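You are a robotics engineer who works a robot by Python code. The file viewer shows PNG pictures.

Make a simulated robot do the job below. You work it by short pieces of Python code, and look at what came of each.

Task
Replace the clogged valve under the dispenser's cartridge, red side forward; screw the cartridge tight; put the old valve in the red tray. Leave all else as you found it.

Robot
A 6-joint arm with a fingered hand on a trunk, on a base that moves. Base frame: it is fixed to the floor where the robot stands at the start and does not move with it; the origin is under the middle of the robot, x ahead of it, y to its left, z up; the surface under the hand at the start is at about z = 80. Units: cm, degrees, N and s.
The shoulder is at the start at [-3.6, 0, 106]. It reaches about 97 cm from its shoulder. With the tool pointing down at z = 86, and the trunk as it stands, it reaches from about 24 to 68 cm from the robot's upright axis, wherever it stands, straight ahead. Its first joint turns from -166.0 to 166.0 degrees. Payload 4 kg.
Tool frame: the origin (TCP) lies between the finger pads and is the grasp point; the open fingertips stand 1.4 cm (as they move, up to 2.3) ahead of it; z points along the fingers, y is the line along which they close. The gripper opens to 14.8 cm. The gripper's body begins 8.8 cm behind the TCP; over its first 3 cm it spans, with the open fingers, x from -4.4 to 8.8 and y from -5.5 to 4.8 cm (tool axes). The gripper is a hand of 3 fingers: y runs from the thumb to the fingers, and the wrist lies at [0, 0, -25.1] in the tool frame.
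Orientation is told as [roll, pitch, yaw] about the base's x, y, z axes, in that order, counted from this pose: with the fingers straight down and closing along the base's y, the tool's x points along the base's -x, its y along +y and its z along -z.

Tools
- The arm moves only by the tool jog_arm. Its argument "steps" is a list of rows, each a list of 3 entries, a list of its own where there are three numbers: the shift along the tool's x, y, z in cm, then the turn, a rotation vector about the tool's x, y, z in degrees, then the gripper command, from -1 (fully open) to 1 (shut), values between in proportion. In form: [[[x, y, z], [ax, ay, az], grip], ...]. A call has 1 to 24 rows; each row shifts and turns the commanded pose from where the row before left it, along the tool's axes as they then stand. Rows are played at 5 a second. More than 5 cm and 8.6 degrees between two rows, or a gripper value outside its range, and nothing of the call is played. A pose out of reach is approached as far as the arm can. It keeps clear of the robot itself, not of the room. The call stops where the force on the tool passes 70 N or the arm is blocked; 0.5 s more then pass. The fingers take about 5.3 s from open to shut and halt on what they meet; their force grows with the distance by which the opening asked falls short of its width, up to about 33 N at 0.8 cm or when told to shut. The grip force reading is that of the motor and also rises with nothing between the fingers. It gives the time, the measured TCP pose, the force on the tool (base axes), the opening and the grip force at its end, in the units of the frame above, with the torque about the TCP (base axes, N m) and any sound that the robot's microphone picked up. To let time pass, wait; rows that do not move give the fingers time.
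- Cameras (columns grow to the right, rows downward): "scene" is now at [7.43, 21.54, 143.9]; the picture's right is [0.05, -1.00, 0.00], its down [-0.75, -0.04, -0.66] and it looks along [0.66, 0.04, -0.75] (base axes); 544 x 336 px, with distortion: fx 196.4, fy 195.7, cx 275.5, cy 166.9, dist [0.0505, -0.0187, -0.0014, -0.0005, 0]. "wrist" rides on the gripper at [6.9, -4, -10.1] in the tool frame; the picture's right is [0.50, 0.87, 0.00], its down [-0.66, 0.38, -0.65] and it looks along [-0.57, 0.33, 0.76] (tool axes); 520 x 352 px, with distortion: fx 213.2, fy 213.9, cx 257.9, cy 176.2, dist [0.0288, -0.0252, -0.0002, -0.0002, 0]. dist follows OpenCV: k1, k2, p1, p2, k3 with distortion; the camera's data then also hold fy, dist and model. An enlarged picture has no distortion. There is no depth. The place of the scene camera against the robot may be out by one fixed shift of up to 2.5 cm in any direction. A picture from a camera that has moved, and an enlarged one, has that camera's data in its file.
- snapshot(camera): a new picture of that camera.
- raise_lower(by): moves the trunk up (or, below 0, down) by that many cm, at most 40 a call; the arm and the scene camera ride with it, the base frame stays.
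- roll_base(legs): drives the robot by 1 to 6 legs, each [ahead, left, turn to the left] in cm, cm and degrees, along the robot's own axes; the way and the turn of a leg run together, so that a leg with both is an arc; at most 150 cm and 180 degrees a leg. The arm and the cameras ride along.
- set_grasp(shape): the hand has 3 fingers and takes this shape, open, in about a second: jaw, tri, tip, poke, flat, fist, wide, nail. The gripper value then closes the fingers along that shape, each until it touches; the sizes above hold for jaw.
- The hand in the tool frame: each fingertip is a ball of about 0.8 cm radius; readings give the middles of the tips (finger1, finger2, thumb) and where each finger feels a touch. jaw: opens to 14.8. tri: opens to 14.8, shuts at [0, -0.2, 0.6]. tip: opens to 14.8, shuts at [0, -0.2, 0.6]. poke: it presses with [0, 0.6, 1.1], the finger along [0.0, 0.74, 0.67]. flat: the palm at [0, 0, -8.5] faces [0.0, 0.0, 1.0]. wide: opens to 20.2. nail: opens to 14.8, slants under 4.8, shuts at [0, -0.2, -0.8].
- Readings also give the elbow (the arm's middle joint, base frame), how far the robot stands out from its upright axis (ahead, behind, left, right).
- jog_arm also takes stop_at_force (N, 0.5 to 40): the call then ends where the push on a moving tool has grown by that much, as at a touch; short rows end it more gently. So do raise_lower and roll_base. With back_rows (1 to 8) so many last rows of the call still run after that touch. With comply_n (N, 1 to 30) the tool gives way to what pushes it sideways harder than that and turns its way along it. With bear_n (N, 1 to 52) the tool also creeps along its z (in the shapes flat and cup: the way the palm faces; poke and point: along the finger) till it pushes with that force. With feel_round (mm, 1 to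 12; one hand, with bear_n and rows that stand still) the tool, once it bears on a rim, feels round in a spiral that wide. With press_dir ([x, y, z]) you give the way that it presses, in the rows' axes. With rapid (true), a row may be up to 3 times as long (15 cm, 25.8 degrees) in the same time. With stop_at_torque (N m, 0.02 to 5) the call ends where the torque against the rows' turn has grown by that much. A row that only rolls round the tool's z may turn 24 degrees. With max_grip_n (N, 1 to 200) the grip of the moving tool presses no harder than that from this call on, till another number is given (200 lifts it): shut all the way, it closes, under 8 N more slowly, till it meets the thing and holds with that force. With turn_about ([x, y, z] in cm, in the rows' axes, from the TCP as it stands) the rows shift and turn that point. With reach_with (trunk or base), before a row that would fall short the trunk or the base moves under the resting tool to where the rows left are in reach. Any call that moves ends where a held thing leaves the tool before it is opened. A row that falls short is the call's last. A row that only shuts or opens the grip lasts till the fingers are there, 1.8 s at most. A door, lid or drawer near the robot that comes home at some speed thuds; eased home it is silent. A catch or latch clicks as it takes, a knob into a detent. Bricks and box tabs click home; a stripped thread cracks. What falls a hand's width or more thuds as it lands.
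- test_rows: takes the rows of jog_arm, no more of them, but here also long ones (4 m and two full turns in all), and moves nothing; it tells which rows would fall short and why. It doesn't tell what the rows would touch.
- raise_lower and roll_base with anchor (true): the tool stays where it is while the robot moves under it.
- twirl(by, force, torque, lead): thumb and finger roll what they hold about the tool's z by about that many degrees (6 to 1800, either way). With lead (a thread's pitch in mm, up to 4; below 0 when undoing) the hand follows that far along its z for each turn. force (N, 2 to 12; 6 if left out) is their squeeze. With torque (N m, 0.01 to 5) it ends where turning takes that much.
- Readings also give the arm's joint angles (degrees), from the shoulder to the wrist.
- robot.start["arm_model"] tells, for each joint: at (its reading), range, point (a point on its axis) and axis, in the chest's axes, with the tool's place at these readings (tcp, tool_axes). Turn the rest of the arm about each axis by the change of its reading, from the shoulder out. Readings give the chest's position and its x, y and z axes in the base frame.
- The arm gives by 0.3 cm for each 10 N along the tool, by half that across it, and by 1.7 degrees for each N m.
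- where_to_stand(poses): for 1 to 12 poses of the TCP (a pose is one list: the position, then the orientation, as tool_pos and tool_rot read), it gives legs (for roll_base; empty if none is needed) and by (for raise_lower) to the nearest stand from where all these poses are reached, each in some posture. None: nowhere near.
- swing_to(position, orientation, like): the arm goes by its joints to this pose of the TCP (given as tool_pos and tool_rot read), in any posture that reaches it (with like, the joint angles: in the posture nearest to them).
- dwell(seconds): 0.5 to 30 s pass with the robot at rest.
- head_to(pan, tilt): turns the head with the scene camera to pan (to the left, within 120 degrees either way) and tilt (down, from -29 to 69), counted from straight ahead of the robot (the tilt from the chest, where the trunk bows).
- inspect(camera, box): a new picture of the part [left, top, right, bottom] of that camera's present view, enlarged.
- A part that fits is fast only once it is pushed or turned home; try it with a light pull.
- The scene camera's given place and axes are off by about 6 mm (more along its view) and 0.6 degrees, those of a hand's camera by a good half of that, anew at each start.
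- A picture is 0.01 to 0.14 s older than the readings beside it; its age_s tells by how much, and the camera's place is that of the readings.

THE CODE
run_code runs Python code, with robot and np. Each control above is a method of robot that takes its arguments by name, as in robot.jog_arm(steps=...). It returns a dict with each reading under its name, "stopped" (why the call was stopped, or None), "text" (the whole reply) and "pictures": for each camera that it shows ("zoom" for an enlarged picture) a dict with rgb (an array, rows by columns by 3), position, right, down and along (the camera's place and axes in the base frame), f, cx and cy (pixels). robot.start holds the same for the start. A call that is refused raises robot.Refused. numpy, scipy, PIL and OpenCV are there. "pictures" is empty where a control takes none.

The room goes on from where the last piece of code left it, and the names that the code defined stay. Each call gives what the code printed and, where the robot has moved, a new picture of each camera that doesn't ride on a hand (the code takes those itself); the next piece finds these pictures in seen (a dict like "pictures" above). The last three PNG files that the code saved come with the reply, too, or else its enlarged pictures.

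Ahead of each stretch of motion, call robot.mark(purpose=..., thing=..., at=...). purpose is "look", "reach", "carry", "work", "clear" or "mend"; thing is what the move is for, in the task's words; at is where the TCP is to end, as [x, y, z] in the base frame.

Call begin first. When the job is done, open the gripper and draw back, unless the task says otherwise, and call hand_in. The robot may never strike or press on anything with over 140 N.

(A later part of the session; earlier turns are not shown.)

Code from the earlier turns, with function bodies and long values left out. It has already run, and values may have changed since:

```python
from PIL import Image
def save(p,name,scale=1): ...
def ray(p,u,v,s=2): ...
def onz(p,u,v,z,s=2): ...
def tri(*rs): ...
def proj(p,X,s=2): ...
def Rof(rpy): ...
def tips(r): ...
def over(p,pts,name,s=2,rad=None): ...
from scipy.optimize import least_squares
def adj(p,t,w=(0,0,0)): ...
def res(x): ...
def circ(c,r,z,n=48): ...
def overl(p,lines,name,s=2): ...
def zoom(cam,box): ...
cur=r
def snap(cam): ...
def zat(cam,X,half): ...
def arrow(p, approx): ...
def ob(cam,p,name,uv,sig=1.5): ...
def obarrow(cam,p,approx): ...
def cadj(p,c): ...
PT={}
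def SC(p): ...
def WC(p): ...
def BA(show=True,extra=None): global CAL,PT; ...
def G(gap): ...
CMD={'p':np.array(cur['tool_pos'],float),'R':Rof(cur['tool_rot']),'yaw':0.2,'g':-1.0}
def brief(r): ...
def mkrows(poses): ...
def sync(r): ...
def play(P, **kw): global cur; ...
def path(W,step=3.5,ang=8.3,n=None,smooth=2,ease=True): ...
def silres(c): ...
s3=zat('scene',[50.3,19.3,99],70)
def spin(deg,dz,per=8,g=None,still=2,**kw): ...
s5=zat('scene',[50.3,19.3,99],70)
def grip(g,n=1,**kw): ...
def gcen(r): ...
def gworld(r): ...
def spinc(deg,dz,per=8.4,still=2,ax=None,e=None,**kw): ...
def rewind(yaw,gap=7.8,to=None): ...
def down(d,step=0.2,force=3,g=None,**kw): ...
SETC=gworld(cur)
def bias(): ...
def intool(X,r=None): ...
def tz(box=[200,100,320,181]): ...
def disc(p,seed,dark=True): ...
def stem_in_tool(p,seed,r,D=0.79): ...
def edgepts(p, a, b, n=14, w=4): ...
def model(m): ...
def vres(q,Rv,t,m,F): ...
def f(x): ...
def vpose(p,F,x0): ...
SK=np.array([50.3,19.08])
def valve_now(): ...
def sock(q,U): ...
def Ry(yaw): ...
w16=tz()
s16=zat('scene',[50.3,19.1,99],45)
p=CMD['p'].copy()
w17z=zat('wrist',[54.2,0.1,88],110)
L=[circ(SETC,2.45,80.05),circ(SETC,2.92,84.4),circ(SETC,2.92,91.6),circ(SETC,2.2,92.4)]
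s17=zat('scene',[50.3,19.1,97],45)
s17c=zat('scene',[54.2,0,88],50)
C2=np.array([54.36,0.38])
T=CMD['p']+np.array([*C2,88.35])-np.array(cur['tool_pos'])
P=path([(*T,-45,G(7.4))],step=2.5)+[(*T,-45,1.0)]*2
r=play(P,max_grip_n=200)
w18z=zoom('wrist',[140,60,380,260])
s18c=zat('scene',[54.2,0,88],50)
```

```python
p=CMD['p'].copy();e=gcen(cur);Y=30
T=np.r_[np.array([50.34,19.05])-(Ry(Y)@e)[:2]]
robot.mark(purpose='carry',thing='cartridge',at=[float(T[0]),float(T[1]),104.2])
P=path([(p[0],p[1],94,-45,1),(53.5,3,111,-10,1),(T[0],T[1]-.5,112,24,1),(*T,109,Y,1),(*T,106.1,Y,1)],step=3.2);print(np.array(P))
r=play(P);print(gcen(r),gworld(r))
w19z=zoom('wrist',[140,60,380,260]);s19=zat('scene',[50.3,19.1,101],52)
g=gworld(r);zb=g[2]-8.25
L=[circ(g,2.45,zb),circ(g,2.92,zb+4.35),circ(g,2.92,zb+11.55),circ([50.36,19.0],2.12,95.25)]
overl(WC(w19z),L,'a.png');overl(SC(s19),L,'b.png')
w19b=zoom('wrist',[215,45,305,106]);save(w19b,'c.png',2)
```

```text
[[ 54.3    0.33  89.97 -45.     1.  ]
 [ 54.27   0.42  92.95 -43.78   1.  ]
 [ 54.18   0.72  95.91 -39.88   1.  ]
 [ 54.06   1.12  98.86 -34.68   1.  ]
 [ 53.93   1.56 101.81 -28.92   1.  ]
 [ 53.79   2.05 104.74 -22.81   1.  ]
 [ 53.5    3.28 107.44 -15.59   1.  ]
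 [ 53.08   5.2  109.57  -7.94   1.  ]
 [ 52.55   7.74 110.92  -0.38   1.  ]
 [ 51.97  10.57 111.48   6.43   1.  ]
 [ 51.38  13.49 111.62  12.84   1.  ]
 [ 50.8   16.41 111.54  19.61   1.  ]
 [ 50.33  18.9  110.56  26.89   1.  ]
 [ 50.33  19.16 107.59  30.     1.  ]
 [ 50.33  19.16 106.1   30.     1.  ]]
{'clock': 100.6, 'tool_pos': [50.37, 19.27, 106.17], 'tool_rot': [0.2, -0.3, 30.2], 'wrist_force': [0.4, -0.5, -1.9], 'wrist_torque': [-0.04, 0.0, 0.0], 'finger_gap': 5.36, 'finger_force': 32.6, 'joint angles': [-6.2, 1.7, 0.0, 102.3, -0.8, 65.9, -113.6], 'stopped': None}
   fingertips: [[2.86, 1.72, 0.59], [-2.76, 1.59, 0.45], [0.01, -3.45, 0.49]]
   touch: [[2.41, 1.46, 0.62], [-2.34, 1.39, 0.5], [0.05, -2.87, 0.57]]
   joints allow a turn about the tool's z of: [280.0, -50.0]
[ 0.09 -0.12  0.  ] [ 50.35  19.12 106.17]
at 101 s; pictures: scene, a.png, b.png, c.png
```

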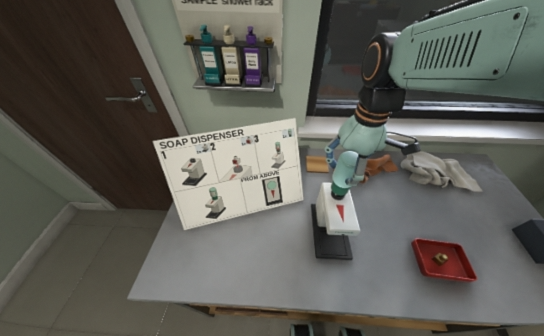

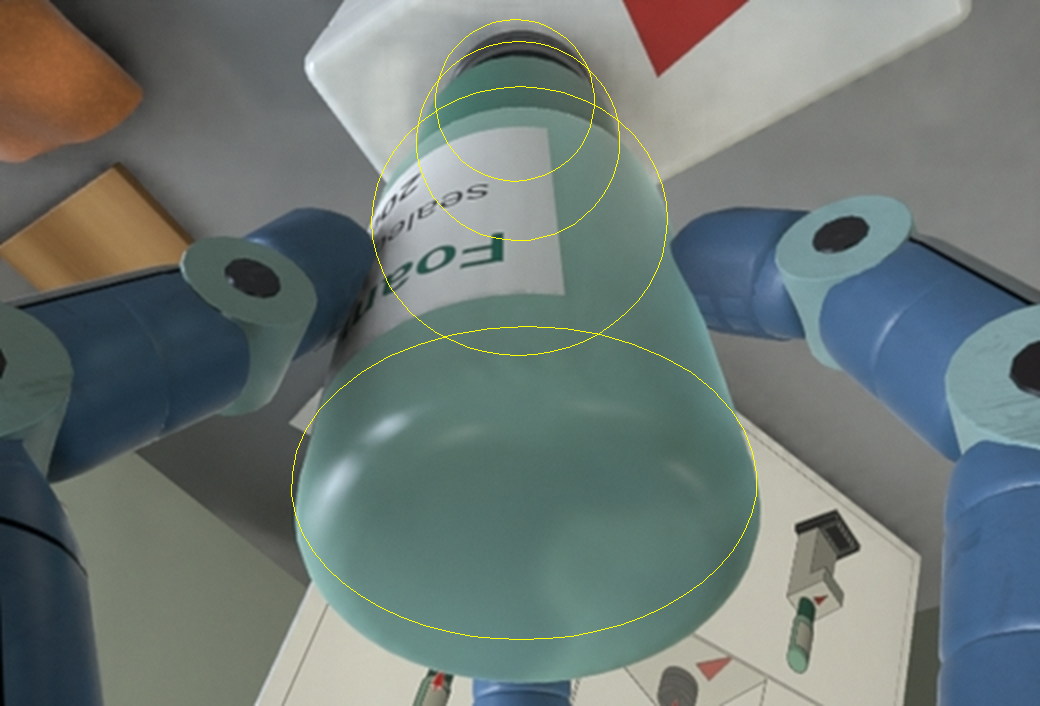

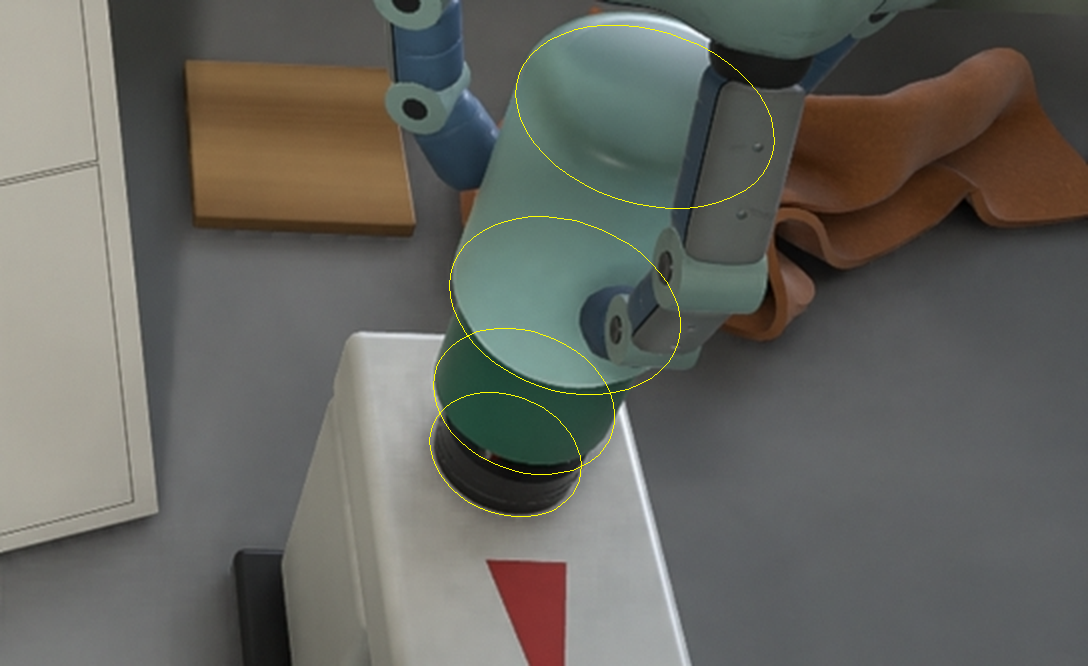

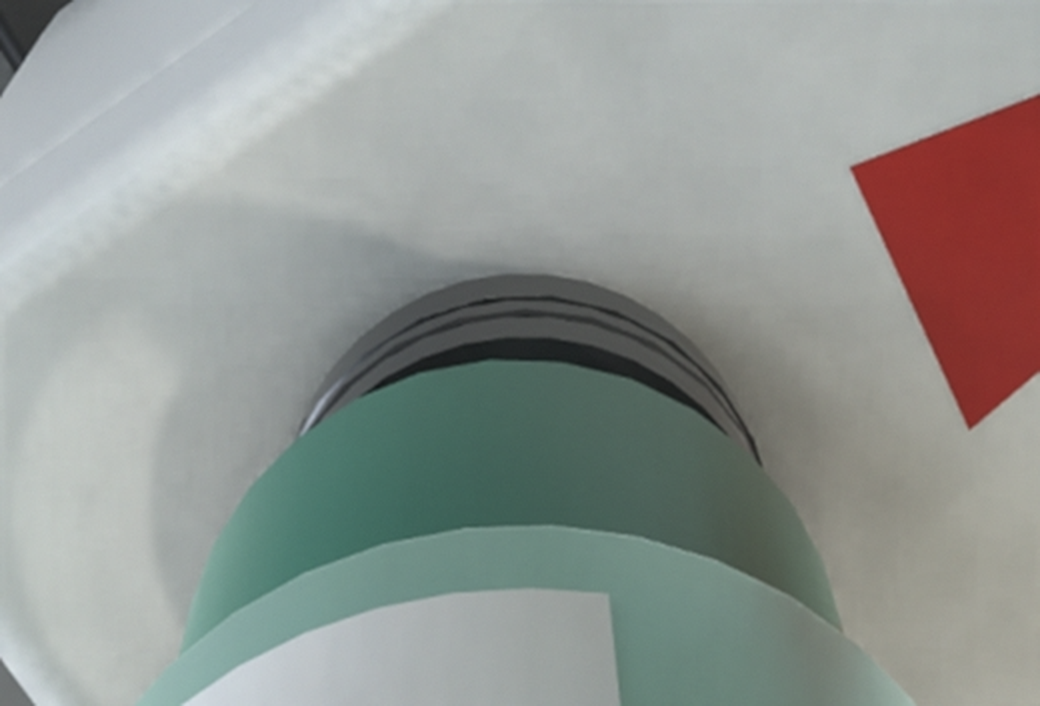

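```python
s19b=zat('scene',[50.3,19.1,98],45)
def snapedge(p,pts,w=10):
    pts=np.array(pts,float);out=[]
    for i,u in enumerate(pts):
        t=pts[min(i+1,len(pts)-1)]-pts[max(i-1,0)];t/=np.linalg.norm(t)
        out.append(edgepts(p,u-2*t,u+2*t,n=3,w=w/2).mean(0))
    return out
wn=snapedge(w19b,[(360,347),(400,312),(450,287),(520,274),(600,287),(660,324),(690,353)])
wc=snapedge(w19b,[(215,545),(240,500),(290,444),(400,378),(500,359),(600,370),(700,412),(772,478),(800,520)])
sn=snapedge(s19,[(436,464),(455,492),(490,511),(520,515),(555,506),(575,488)])
sc_=snapedge(s19,[(437,398),(460,432),(500,455),(540,464),(575,460),(603,440)])
def cr(q,U,c,z,rad): return [np.linalg.norm(onz(q,*u,z)[:2]-c)-rad for u in U]
qw,qs=WC(w19b),SC(s19)
def f(x): return cr(qw,wn,x[0:2],95.25,x[4])+cr(qs,sn,x[2:4],95.25,x[4])+cr(qw,wc,x[0:2]+x[5:7],x[7],x[8])+cr(qs,sc_,x[2:4]+x[5:7],x[7],x[8])
s_=least_squares(f,[50.3,19,50.3,19,2.1,0,0,98.2,2.45]);print(s_.x,np.abs(s_.fun).max(),0.015*np.sqrt(np.diag(np.linalg.inv(s_.jac.T@s_.jac))))
save(s19b,'a.png',2)
```

```text
[50.3  19.16 50.3  19.04  1.97  0.15  0.14 98.19  2.42] 0.049435660861140374 [0.01 0.02 0.02 0.01 0.02 0.01 0.01 0.04 0.01]
at 101 s; pictures: a.png
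```

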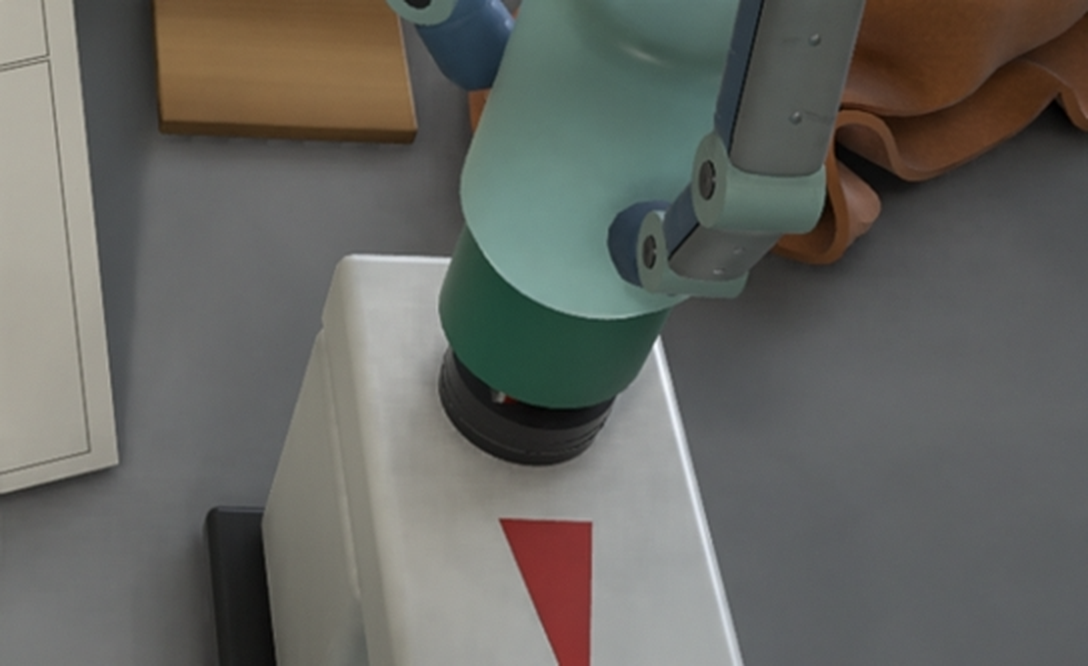

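```python
robot.mark(purpose='carry',thing='cartridge',at=[50.2,19.05,104.0])
p=CMD['p'].copy()+[-.13,-.13,0]
r=play([(p[0],p[1],p[2]-d,Y,1) for d in (.3,.7,1.05,1.3,1.5,1.7,1.9,2.05,2.2,2.35,2.5,2.65,2.8)],stop_at_force=5)
print(gcen(r),gworld(r))
s20=zat('scene',[50.3,19.3,99],70); save(s20,'b.png',2)
w20=zoom('wrist',[140,60,380,260]);save(w20,'a.png',2)
```

```text
{'clock': 102.6, 'tool_pos': [50.28, 19.19, 104.77], 'tool_rot': [0.1, -0.4, 30.1], 'wrist_force': [0.6, 0.2, -1.2], 'wrist_torque': [0.01, -0.03, -0.02], 'finger_gap': 5.33, 'finger_force': 33.0, 'joint angles': [-5.9, 1.9, 0.0, 104.4, -0.8, 63.5, -113.8], 'stopped': "stopped in row 7: the force on the tool changed by as much as was asked; the commanded pose now lies on the row's line, as far along as the tool got"}
   fingertips: [[2.85, 1.84, 0.57], [-2.68, 1.67, 0.5], [0.01, -3.22, 0.57]]
   touch: [[2.5, 1.58, 0.48], [-2.27, 1.5, 0.57], [0.1, -2.9, 0.48]]
   joints allow a turn about the tool's z of: [280.0, -50.0]
   stopped in row 7: the force on the tool changed by as much as was asked; the commanded pose now lies on the row's line, as far along as the tool got
[0.14 0.04 0.  ] [ 50.14  19.15 104.77]
at 103 s; pictures: scene, b.png, a.png
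```

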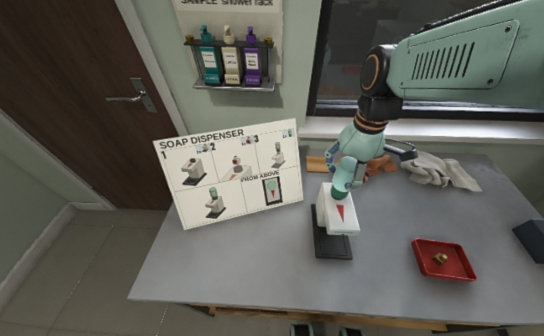

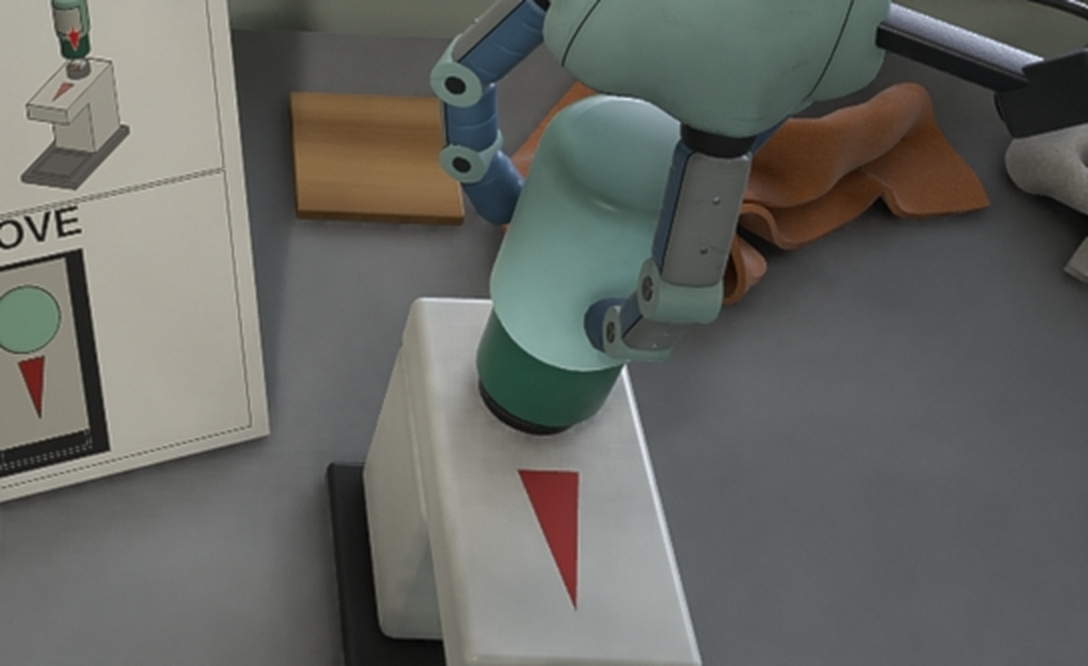

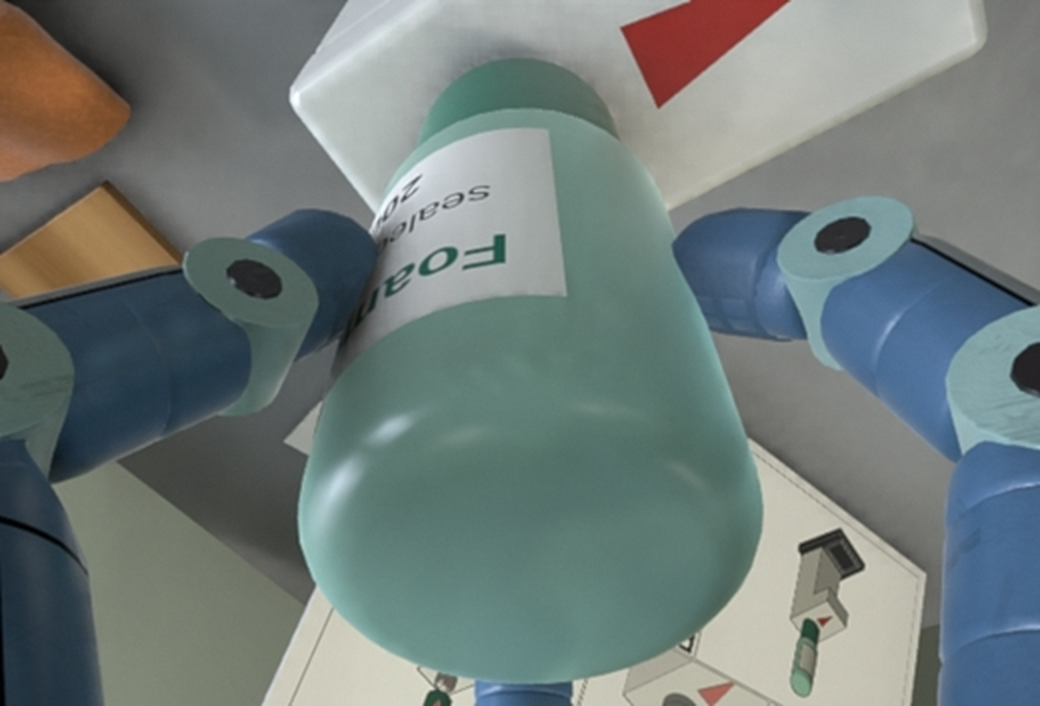

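```python
sync(cur);CMD['R']=Ry(Y);CMD['yaw']=Y
s20b=zat('scene',[50.3,19.1,98],45);w20b=zoom('wrist',[205,45,335,133])
qs=SC(s20b);qw=WC(w20b)
def arc(q,c,rad,z,a0,a1,n=13): return [proj(q,[c[0]+rad*np.cos(a),c[1]+rad*np.sin(a),z]) for a in np.radians(np.linspace(a0,a1,n))]
def fitc(p,q,c,rad,z,half=65,free=False):
    a=np.degrees(np.arctan2(*(q['position'][:2]-c)[::-1]))
    for w in (16,8,6):
        U=snapedge(p,arc(q,c,rad,z,a-half,a+half,21),w)
        s_=least_squares(lambda x:cr(q,U,x[:2],z,x[2] if free else rad),[*c,rad],loss='soft_l1',f_scale=.02);c=s_.x[:2];rad=s_.x[2]
    return c,rad,round(float(np.std(s_.fun)),3)
print('neck',fitc(s20b,qs,np.array([50.3,19.04]),1.97,95.25,45), fitc(s17,SC(s17),np.array([50.3,19.04]),1.97,95.25,70,True))
print('collar',fitc(s20b,qs,np.array([50.3,19.04]),2.42,96.8,80),fitc(s20b,qs,np.array([50.3,19.04]),2.42,96.8,80,True))
print('collar w',fitc(w20b,qw,np.array([50.3,19.1]),2.42,96.8,60))
Image.fromarray(s20b['rgb'][90:260,180:350]).resize((1020,1020),Image.LANCZOS).save('a.png');save(w20b,'b.png',2)
print(proj(qw,PT['ar']),proj(qw,PT['al']))
r=robot.snapshot(camera='wrist');print(r.keys())
```

```text
neck (array([50.31, 19.04]), np.float64(1.97), 0.004) (array([50.33, 19.03]), np.float64(1.986704489808929), 0.002)
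collar (array([50.18, 19.02]), np.float64(2.42), 0.013) (array([50.18, 19.02]), np.float64(2.4166843484267027), 0.013)
collar w (array([50.2 , 19.16]), np.float64(2.42), 0.004)
[661.12 165.45] [746.34 350.41]
dict_keys(['stopped', 'text', 'taken', 'pictures'])
at 103 s; pictures: a.png, b.png
```

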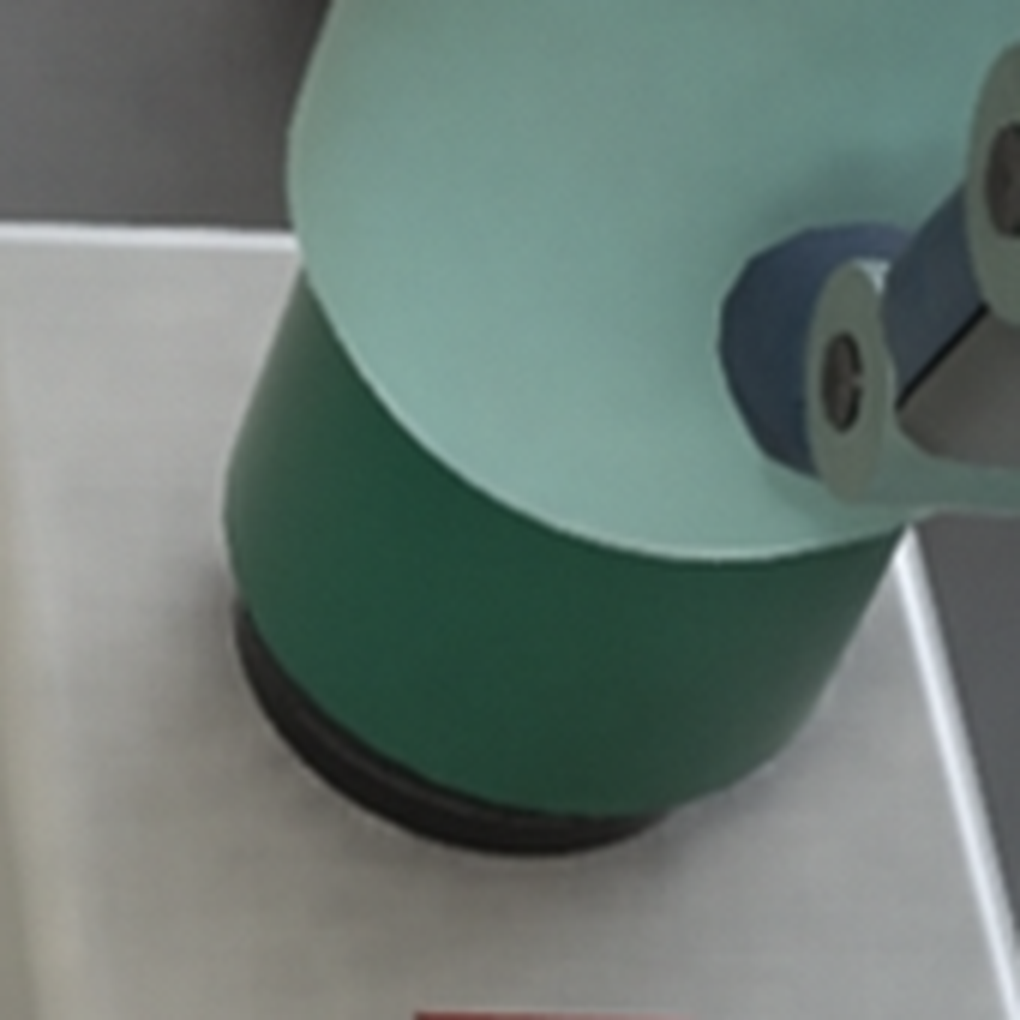

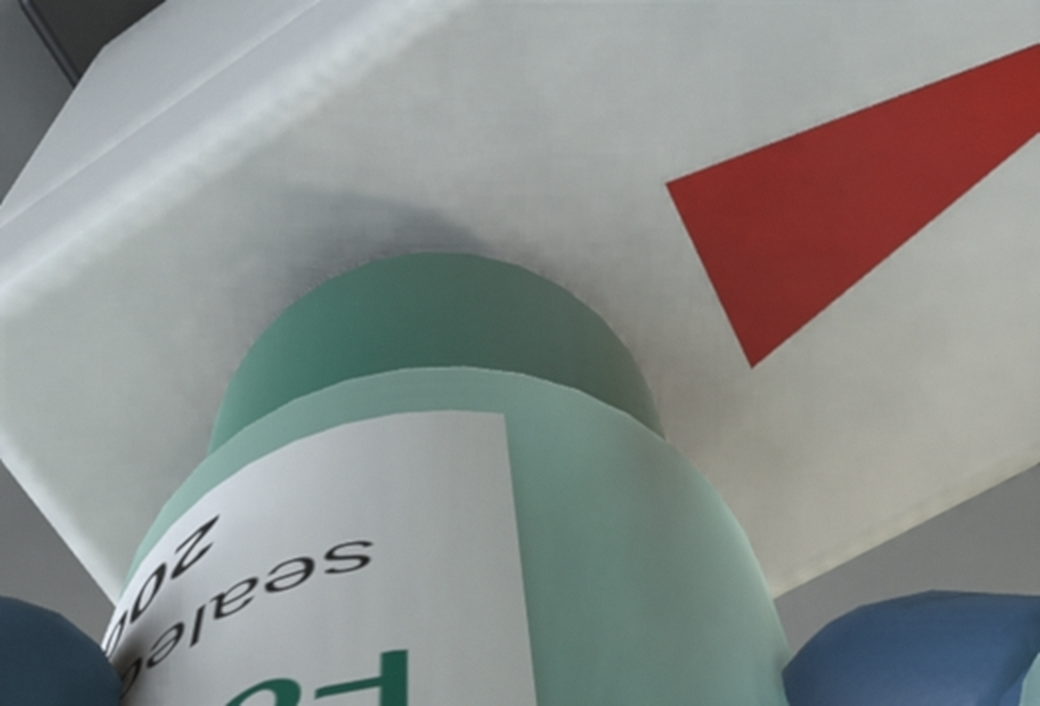

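```python
print(onz(qw,666,183,95.25)-PT['ar'],onz(qw,752,368,95.25)-PT['al'])
robot.mark(purpose='work',thing='cartridge',at=[50.4,19.2,104.1])
p=CMD['p'].copy()+[.14,.04,0]
r=play([(p[0],p[1],p[2]-d,Y,1) for d in (-.03,.05,.17,.3,.45,.6,.75,.9,1.05,1.2,1.35)],stop_at_force=5)
print(gcen(r),gworld(r))
s20=zat('scene',[50.3,19.3,99],70); save(s20,'b.png',2)
w20=zoom('wrist',[140,60,380,260]);save(w20,'a.png',2)
```

```text
[0.03 0.18 0.  ] [0.02 0.21 0.01]
{'clock': 104.7, 'tool_pos': [50.45, 19.21, 104.03], 'tool_rot': [0.2, -0.2, 30.2], 'wrist_force': [0.1, -0.3, -2.3], 'wrist_torque': [0.0, 0.13, 0.05], 'finger_gap': 5.33, 'finger_force': 32.7, 'joint angles': [-5.9, 2.7, 0.0, 104.6, -0.8, 62.7, -113.8], 'stopped': "stopped in row 8: the force on the tool changed by as much as was asked; the commanded pose now lies on the row's line, as far along as the tool got"}
   fingertips: [[2.87, 1.8, 0.55], [-2.68, 1.67, 0.5], [0.01, -3.22, 0.57]]
   touch: [[2.5, 1.59, 0.54], [-2.36, 1.47, 0.44], [0.06, -2.89, 0.6]]
   joints allow a turn about the tool's z of: [280.0, -50.0]
   stopped in row 8: the force on the tool changed by as much as was asked; the commanded pose now lies on the row's line, as far along as the tool got
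[0.13 0.03 0.  ] [ 50.32  19.17 104.03]
at 105 s; pictures: scene, b.png, a.png
```

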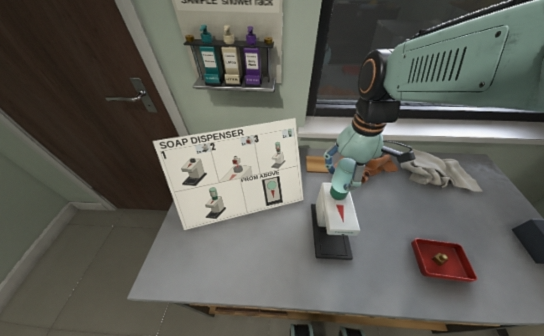

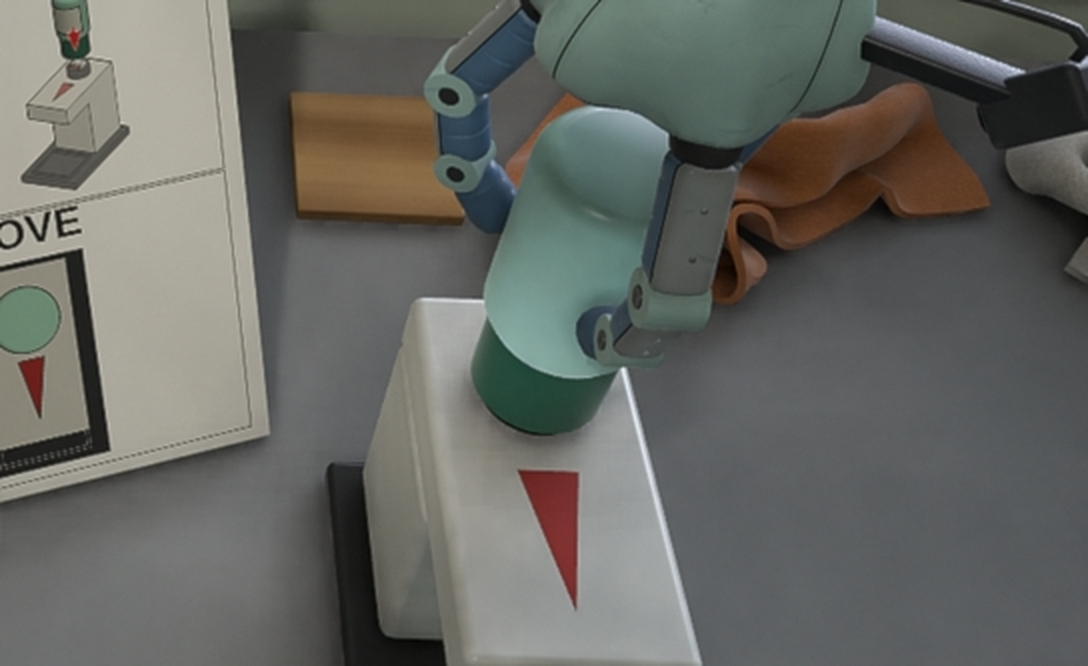

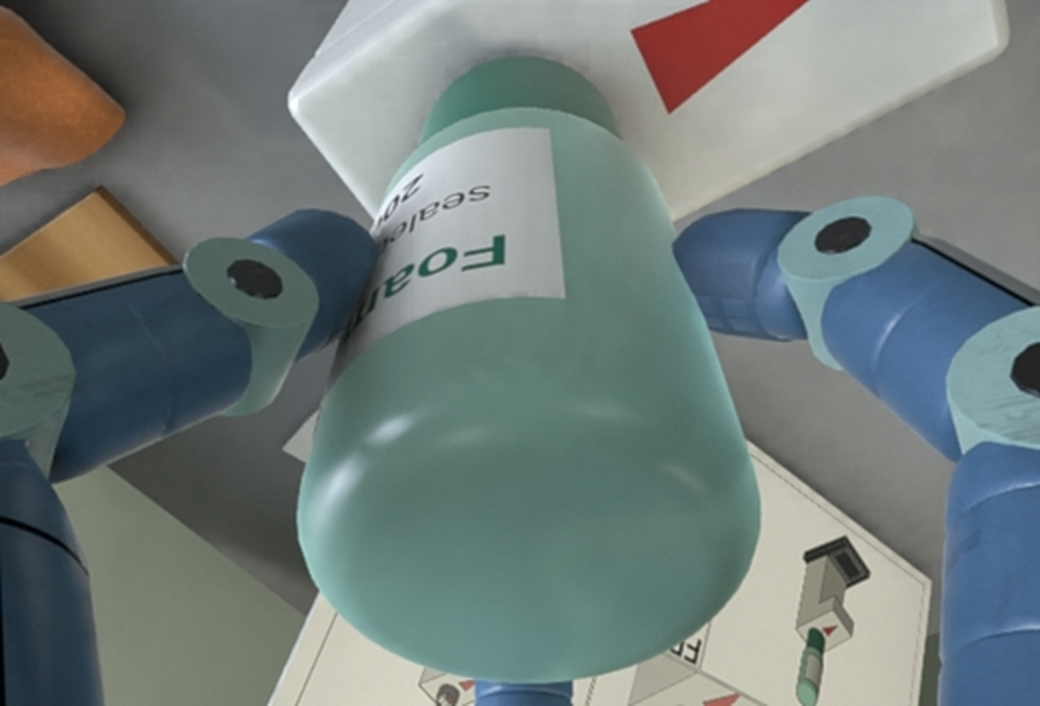

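```python
sync(cur);CMD['R']=Ry(Y);CMD['yaw']=Y
e=np.array([0.1,0,0]);ax=(CMD['p']+Ry(Y)@e)[:2];print(ax)
robot.mark(purpose='work',thing='cartridge',at=[50.3,19.1,103.8])
r=spinc(-140,0,per=8.4,still=0,ax=ax,e=e,bear_n=4,stop_at_torque=0.4);print(gcen(r),gworld(r))
s21=zat('scene',[50.3,19.3,99],70); save(s21,'b.png',2)
```

```text
[50.36 19.16]
{'clock': 108.5, 'tool_pos': [50.29, 19.03, 103.9], 'tool_rot': [0.5, 0.1, -110.0], 'wrist_force': [-0.1, -0.4, 2.1], 'wrist_torque': [-0.04, 0.0, 0.02], 'finger_gap': 5.32, 'finger_force': 33.1, 'joint angles': [-6.0, 2.3, 0.0, 105.6, -1.2, 61.6, 26.6], 'stopped': None}
   fingertips: [[2.87, 1.8, 0.55], [-2.68, 1.67, 0.5], [0.01, -3.22, 0.57]]
   touch: [[2.51, 1.62, 0.49], [-2.27, 1.5, 0.51], [0.07, -2.93, 0.49]]
   joints allow a turn about the tool's z of: [140.0, -190.0]
[0.13 0.03 0.  ] [ 50.37  19.15 103.9 ]
at 108 s; pictures: scene, b.png
```

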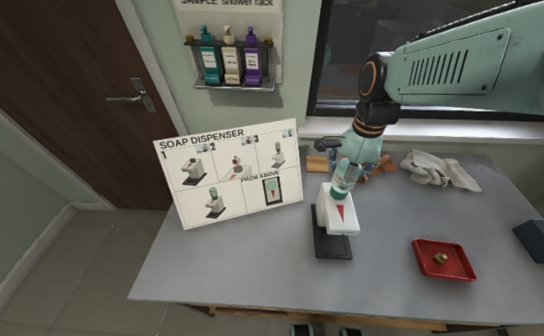

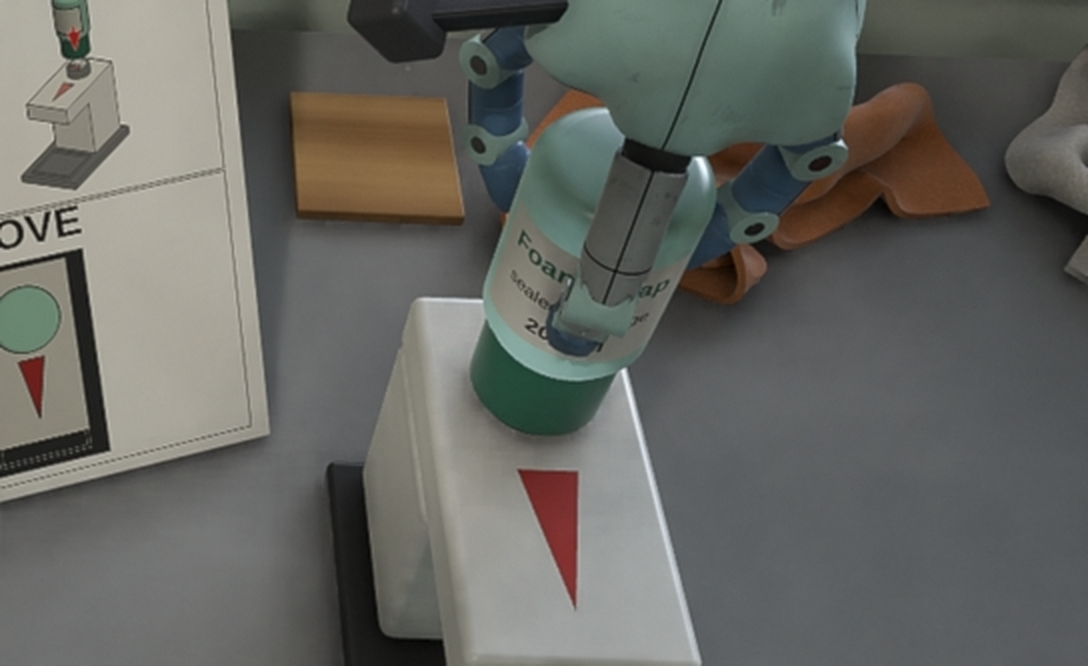

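```python
robot.mark(purpose='work',thing='cartridge',at=[50.3,19.1,103.75])
r=spinc(-138,0,per=8.4,still=0,ax=ax,e=e,bear_n=4,stop_at_torque=0.4);print(gcen(r),gworld(r))
s21=zat('scene',[50.3,19.3,99],70); save(s21,'b.png',2)
def collar_z(p,z0):
    q=SC(p);c=np.array([50.32,19.04]);a=np.degrees(np.arctan2(*(q['position'][:2]-c)[::-1]));z=z0
    for w in (12,6,6):
        U=snapedge(p,arc(q,c,2.42,z,a-75,a+75,21),w)
        z=least_squares(lambda x:cr(q,U,c,x[0],2.42),[z],loss='soft_l1',f_scale=.02).x[0]
    A_=arrow(p,[proj(q,PT[n]) for n in ('at','ar','al')])
    return round(z,3),np.array([onz(q,*u,95.25)[:2] for u in A_]).ravel()
for n,p_,z in (('tight',s3,95.4),('326',s5,95.7),('now',s21,95.8)):print(n,collar_z(p_,z))
```

```text
{'clock': 112.2, 'tool_pos': [50.29, 19.09, 103.8], 'tool_rot': [-0.4, -0.1, 112.1], 'wrist_force': [1.5, 0.1, 0.6], 'wrist_torque': [-0.1, 0.16, 0.04], 'finger_gap': 5.32, 'finger_force': 33.2, 'joint angles': [-6.1, 2.5, 0.0, 105.5, -1.0, 61.6, 164.5], 'stopped': None}
   fingertips: [[2.87, 1.8, 0.55], [-2.68, 1.67, 0.5], [0.01, -3.22, 0.57]]
   touch: [[2.51, 1.62, 0.47], [-2.23, 1.48, 0.53], [0.08, -2.94, 0.5]]
   joints allow a turn about the tool's z of: [0.0, -330.0]
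[0.13 0.03 0.  ] [ 50.31  18.95 103.8 ]
tight (np.float64(95.195), array([41.36, 18.9 , 46.81, 17.89, 46.78, 20.1 ]))
326 (np.float64(95.59), array([41.37, 18.94, 46.84, 17.92, 46.79, 20.12]))
now (np.float64(95.755), array([41.36, 18.87, 46.88, 17.9 , 46.83, 20.08]))
at 112 s; pictures: scene, b.png
```

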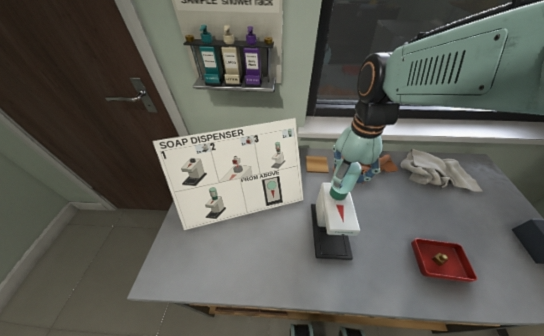

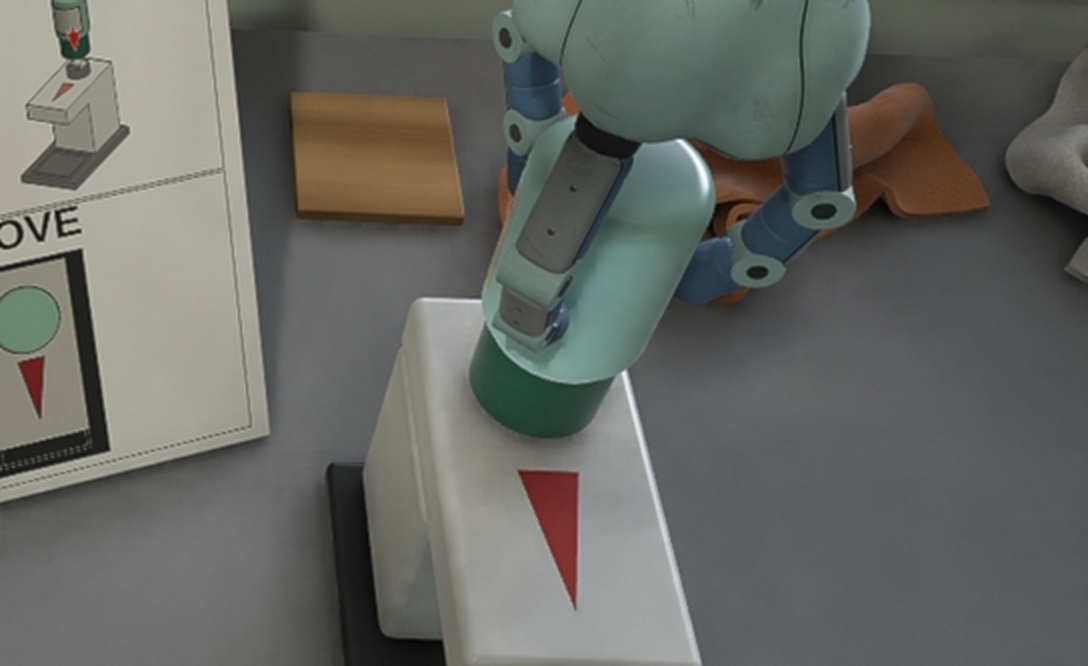

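```python
CMD['p'][2]=cur['tool_pos'][2]
robot.mark(purpose='work',thing='cartridge',at=[50.3,19.1,103.4])
r=rewind(60,to=(ax[0],ax[1]-.02,103.7));print(gcen(r),gworld(r))
e=gcen(r);ax2=(CMD['p']+Ry(60)@e)[:2];print(ax2)
r=spinc(-154,0,per=8.5,still=0,ax=ax2,e=e,bear_n=3,stop_at_torque=0.4);print(gcen(r),gworld(r))
if not r['stopped'] and np.hypot(*r['wrist_force'][:2])<4:
    r=spinc(-154,0,per=8.5,still=0,ax=ax2,e=e,bear_n=3,stop_at_torque=0.4);print(gcen(r),gworld(r))
s22=zat('scene',[50.3,19.3,99],70); save(s22,'b.png',2);print(collar_z(s22,95.45))
```

```text
{'clock': 118.5, 'tool_pos': [50.42, 19.06, 103.36], 'tool_rot': [0.1, -0.3, 60.1], 'wrist_force': [1.8, 0.4, -0.2], 'wrist_torque': [-0.03, 0.05, 0.05], 'finger_gap': 5.28, 'finger_force': 33.0, 'joint angles': [-5.7, 2.9, 0.0, 105.5, -0.7, 61.4, -144.0], 'stopped': None}
   mean force: [1.36, -0.25, -0.09]
   fingertips: [[2.89, 1.71, 0.52], [-2.87, 1.72, 0.43], [-0.01, -3.13, 0.55]]
   touch: [[2.55, 1.46, 0.53], [-2.55, 1.52, 0.5], [-0.06, -2.83, 0.48]]
   joints allow a turn about the tool's z of: [310.0, -20.0]
[0.01 0.15 0.  ] [ 50.29  19.13 103.36]
[50.23 19.21]
{'clock': 122.8, 'tool_pos': [50.11, 19.14, 103.12], 'tool_rot': [0.5, 0.1, -94.0], 'wrist_force': [3.5, 1.9, 2.9], 'wrist_torque': [-0.04, 0.0, 0.05], 'finger_gap': 5.29, 'finger_force': 32.9, 'joint angles': [-6.1, 2.4, 0.0, 106.5, -1.3, 60.6, 10.9], 'stopped': None}
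   fingertips: [[2.89, 1.71, 0.52], [-2.96, 1.79, 0.54], [0.0, -3.13, 0.45]]
   touch: [[2.51, 1.52, 0.5], [-2.53, 1.66, 0.49], [0.0, -2.71, 0.45]]
   joints allow a turn about the tool's z of: [160.0, -180.0]
[-0.06  0.19  0.  ] [ 50.29  19.07 103.12]
{'clock': 127.0, 'tool_pos': [50.43, 19.09, 103.11], 'tool_rot': [0.0, -0.1, 111.9], 'wrist_force': [4.3, 0.1, 3.6], 'wrist_torque': [0.0, -0.03, 0.02], 'finger_gap': 5.29, 'finger_force': 33.1, 'joint angles': [-6.1, 3.3, 0.0, 105.7, -1.2, 61.0, 164.8], 'stopped': None}
   fingertips: [[2.86, 1.57, 0.51], [-2.8, 1.69, 0.46], [-0.01, -3.2, 0.55]]
   touch: [[2.46, 1.37, 0.47], [-2.46, 1.4, 0.49], [0.11, -2.8, 0.49]]
   joints allow a turn about the tool's z of: [0.0, -330.0]
[-0.    0.04  0.  ] [ 50.39  19.08 103.11]
(np.float64(95.421), array([41.36, 18.87, 46.87, 17.9 , 46.84, 20.09]))
at 127 s; pictures: scene, b.png
```

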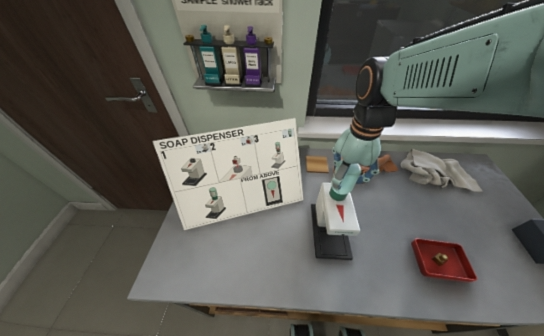

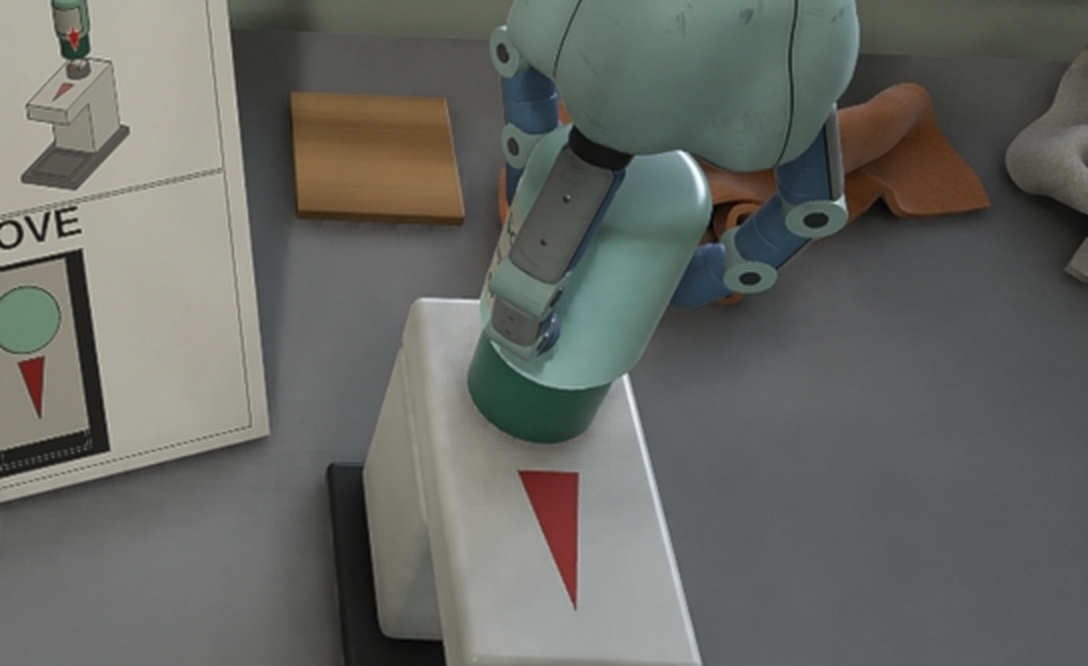

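```python
CMD['p'][2]=cur['tool_pos'][2]
robot.mark(purpose='work',thing='cartridge',at=[50.35,19.1,102.9])
r=rewind(-30,to=(ax2[0]+.2,ax2[1]-.04,103.05));print(gcen(r),gworld(r))
e=gcen(r);ax3=(CMD['p']+Ry(-30)@e)[:2];print(ax3)
def turnto(angles,**kw):
    z=CMD['p'][2];y=CMD['yaw']
    P=[(*(ax3-(Ry(y+a)@e)[:2]),z,y+a,1.0) for a in angles]
    r=play(P,**kw)
    if r['stopped']:
        yy=r['tool_rot'][2];yy+=360*round((CMD['yaw']-yy)/360)
        CMD.update(p=np.r_[ax3-(Ry(yy)@e)[:2],z],R=Ry(yy),yaw=yy)
    return r
r=turnto(-np.cumsum([8.4]*12+[4]*12),bear_n=5,stop_at_torque=0.3);print(gcen(r),gworld(r))
s23=zat('scene',[50.3,19.3,99],70); save(s23,'b.png',2);print(collar_z(s23,95.3))
```

```text
{'clock': 133.5, 'tool_pos': [50.44, 19.04, 102.86], 'tool_rot': [-0.1, -0.1, -30.1], 'wrist_force': [-0.6, -1.5, -0.3], 'wrist_torque': [0.01, 0.02, 0.03], 'finger_gap': 5.35, 'finger_force': 33.2, 'joint angles': [-5.9, 3.4, 0.0, 105.9, -1.2, 60.6, -53.3], 'stopped': None}
   mean force: [-0.59, -0.93, 0.13]
   fingertips: [[2.96, 1.75, 0.51], [-2.71, 1.68, 0.46], [0.01, -3.29, 0.52]]
   touch: [[2.61, 1.55, 0.53], [-2.27, 1.39, 0.52], [-0.05, -2.8, 0.59]]
   joints allow a turn about the tool's z of: [220.0, -110.0]
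[0.15 0.01 0.  ] [ 50.32  19.13 102.86]
[50.31 19.25]
{'clock': 139.3, 'tool_pos': [50.17, 19.14, 102.81], 'tool_rot': [0.2, 0.4, -166.7], 'wrist_force': [-0.9, 1.4, 0.1], 'wrist_torque': [-0.02, 0.0, 0.22], 'finger_gap': 5.35, 'finger_force': 33.1, 'joint angles': [-6.1, 3.0, 0.0, 106.8, -1.3, 59.8, 83.4], 'stopped': 'stopped in row 23: the torque grew by the amount asked; the commanded pose is now the measured one'}
   fingertips: [[2.96, 1.75, 0.51], [-2.68, 1.7, 0.46], [-0.04, -3.2, 0.63]]
   touch: [[2.59, 1.6, 0.54], [-2.28, 1.49, 0.42], [0.07, -2.8, 0.58]]
   joints allow a turn about the tool's z of: [80.0, -250.0]
   stopped in row 23: the torque grew by the amount asked; the commanded pose is now the measured one
[0.15 0.07 0.  ] [ 50.34  19.11 102.81]
(np.float64(95.323), array([41.43, 19.  , 46.92, 17.96, 46.88, 20.16]))
at 139 s; pictures: scene, b.png
```

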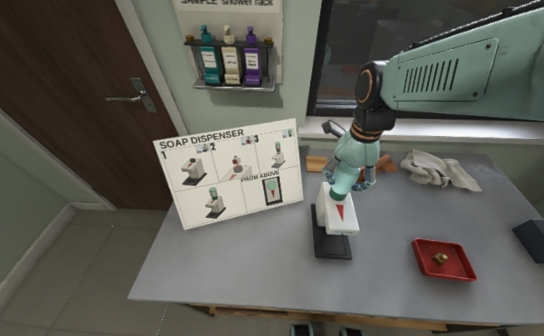

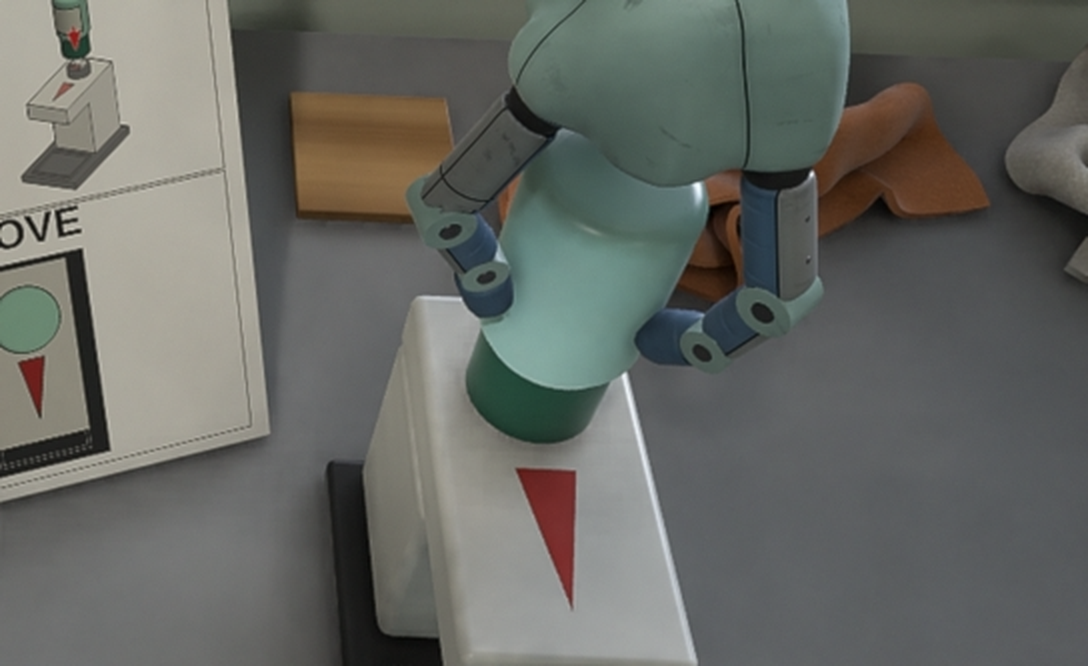

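```python
def collar_rel(p,z0=95.25):
    q=SC(p);A_=np.array([onz(q,*u,95.25)[:2] for u in arrow(p,[proj(q,PT[n]) for n in ('at','ar','al')])])
    m=(A_[1]+A_[2])/2;d=(m-A_[0])/np.linalg.norm(m-A_[0]);c=m+3.52*d
    a=np.degrees(np.arctan2(*(q['position'][:2]-c)[::-1]));z=z0
    for w in (12,6,6):
        U=snapedge(p,arc(q,c,2.42,z,a-75,a+75,21),w)
        z=least_squares(lambda x:cr(q,U,c,x[0],2.42),[z],loss='soft_l1',f_scale=.02).x[0]
    return round(z,3),c,round(np.degrees(np.arctan2(d[1],d[0])),2)
for n,p_,z in (('tight',s3,95.3),('278',s21,95.7),('586',s22,95.4),('723',s23,95.3)):print(n,collar_rel(p_,z))
w23=snap('wrist');save(w23,'a.png',2)
CMD['p'][2]=cur['tool_pos'][2]
robot.mark(purpose='work',thing='cartridge',at=[50.2,19.1,102.75])
r=turnto(-np.cumsum([0.5]*3+[1.5]*14),bear_n=12,stop_at_torque=0.45);print(gcen(r),gworld(r))
s24=zat('scene',[50.3,19.3,99],70); save(s24,'b.png',2);print(collar_rel(s24))
w24=snap('wrist');save(w24,'c.png',2)
```

```text
tight (np.float64(95.22), array([50.31, 19.06]), np.float64(0.99))
278 (np.float64(95.706), array([50.37, 19.07]), np.float64(1.25))
586 (np.float64(95.375), array([50.37, 19.07]), np.float64(1.28))
723 (np.float64(95.223), array([50.42, 19.09]), np.float64(0.57))
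{'clock': 141.2, 'tool_pos': [50.12, 19.18, 102.79], 'tool_rot': [0.2, 0.6, -169.2], 'wrist_force': [-2.4, 1.0, 2.2], 'wrist_torque': [-0.04, 0.02, 0.58], 'finger_gap': 5.34, 'finger_force': 33.4, 'joint angles': [-6.4, 2.8, 0.0, 107.1, -1.6, 59.5, 86.5], 'stopped': 'stopped in row 6: the torque grew by the amount asked; the commanded pose is now the measured one'}
   fingertips: [[3.1, 1.68, 0.52], [-2.65, 1.85, 0.47], [-0.04, -3.2, 0.63]]
   touch: [[2.69, 1.53, 0.49], [-2.19, 1.64, 0.46], [0.12, -2.78, 0.48]]
   joints allow a turn about the tool's z of: [80.0, -260.0]
   stopped in row 6: the torque grew by the amount asked; the commanded pose is now the measured one
[0.18 0.11 0.  ] [ 50.31  19.1  102.79]
(np.float64(95.23), array([50.43, 19.1 ]), np.float64(0.54))
at 141 s; pictures: scene, a.png, b.png, c.png
```

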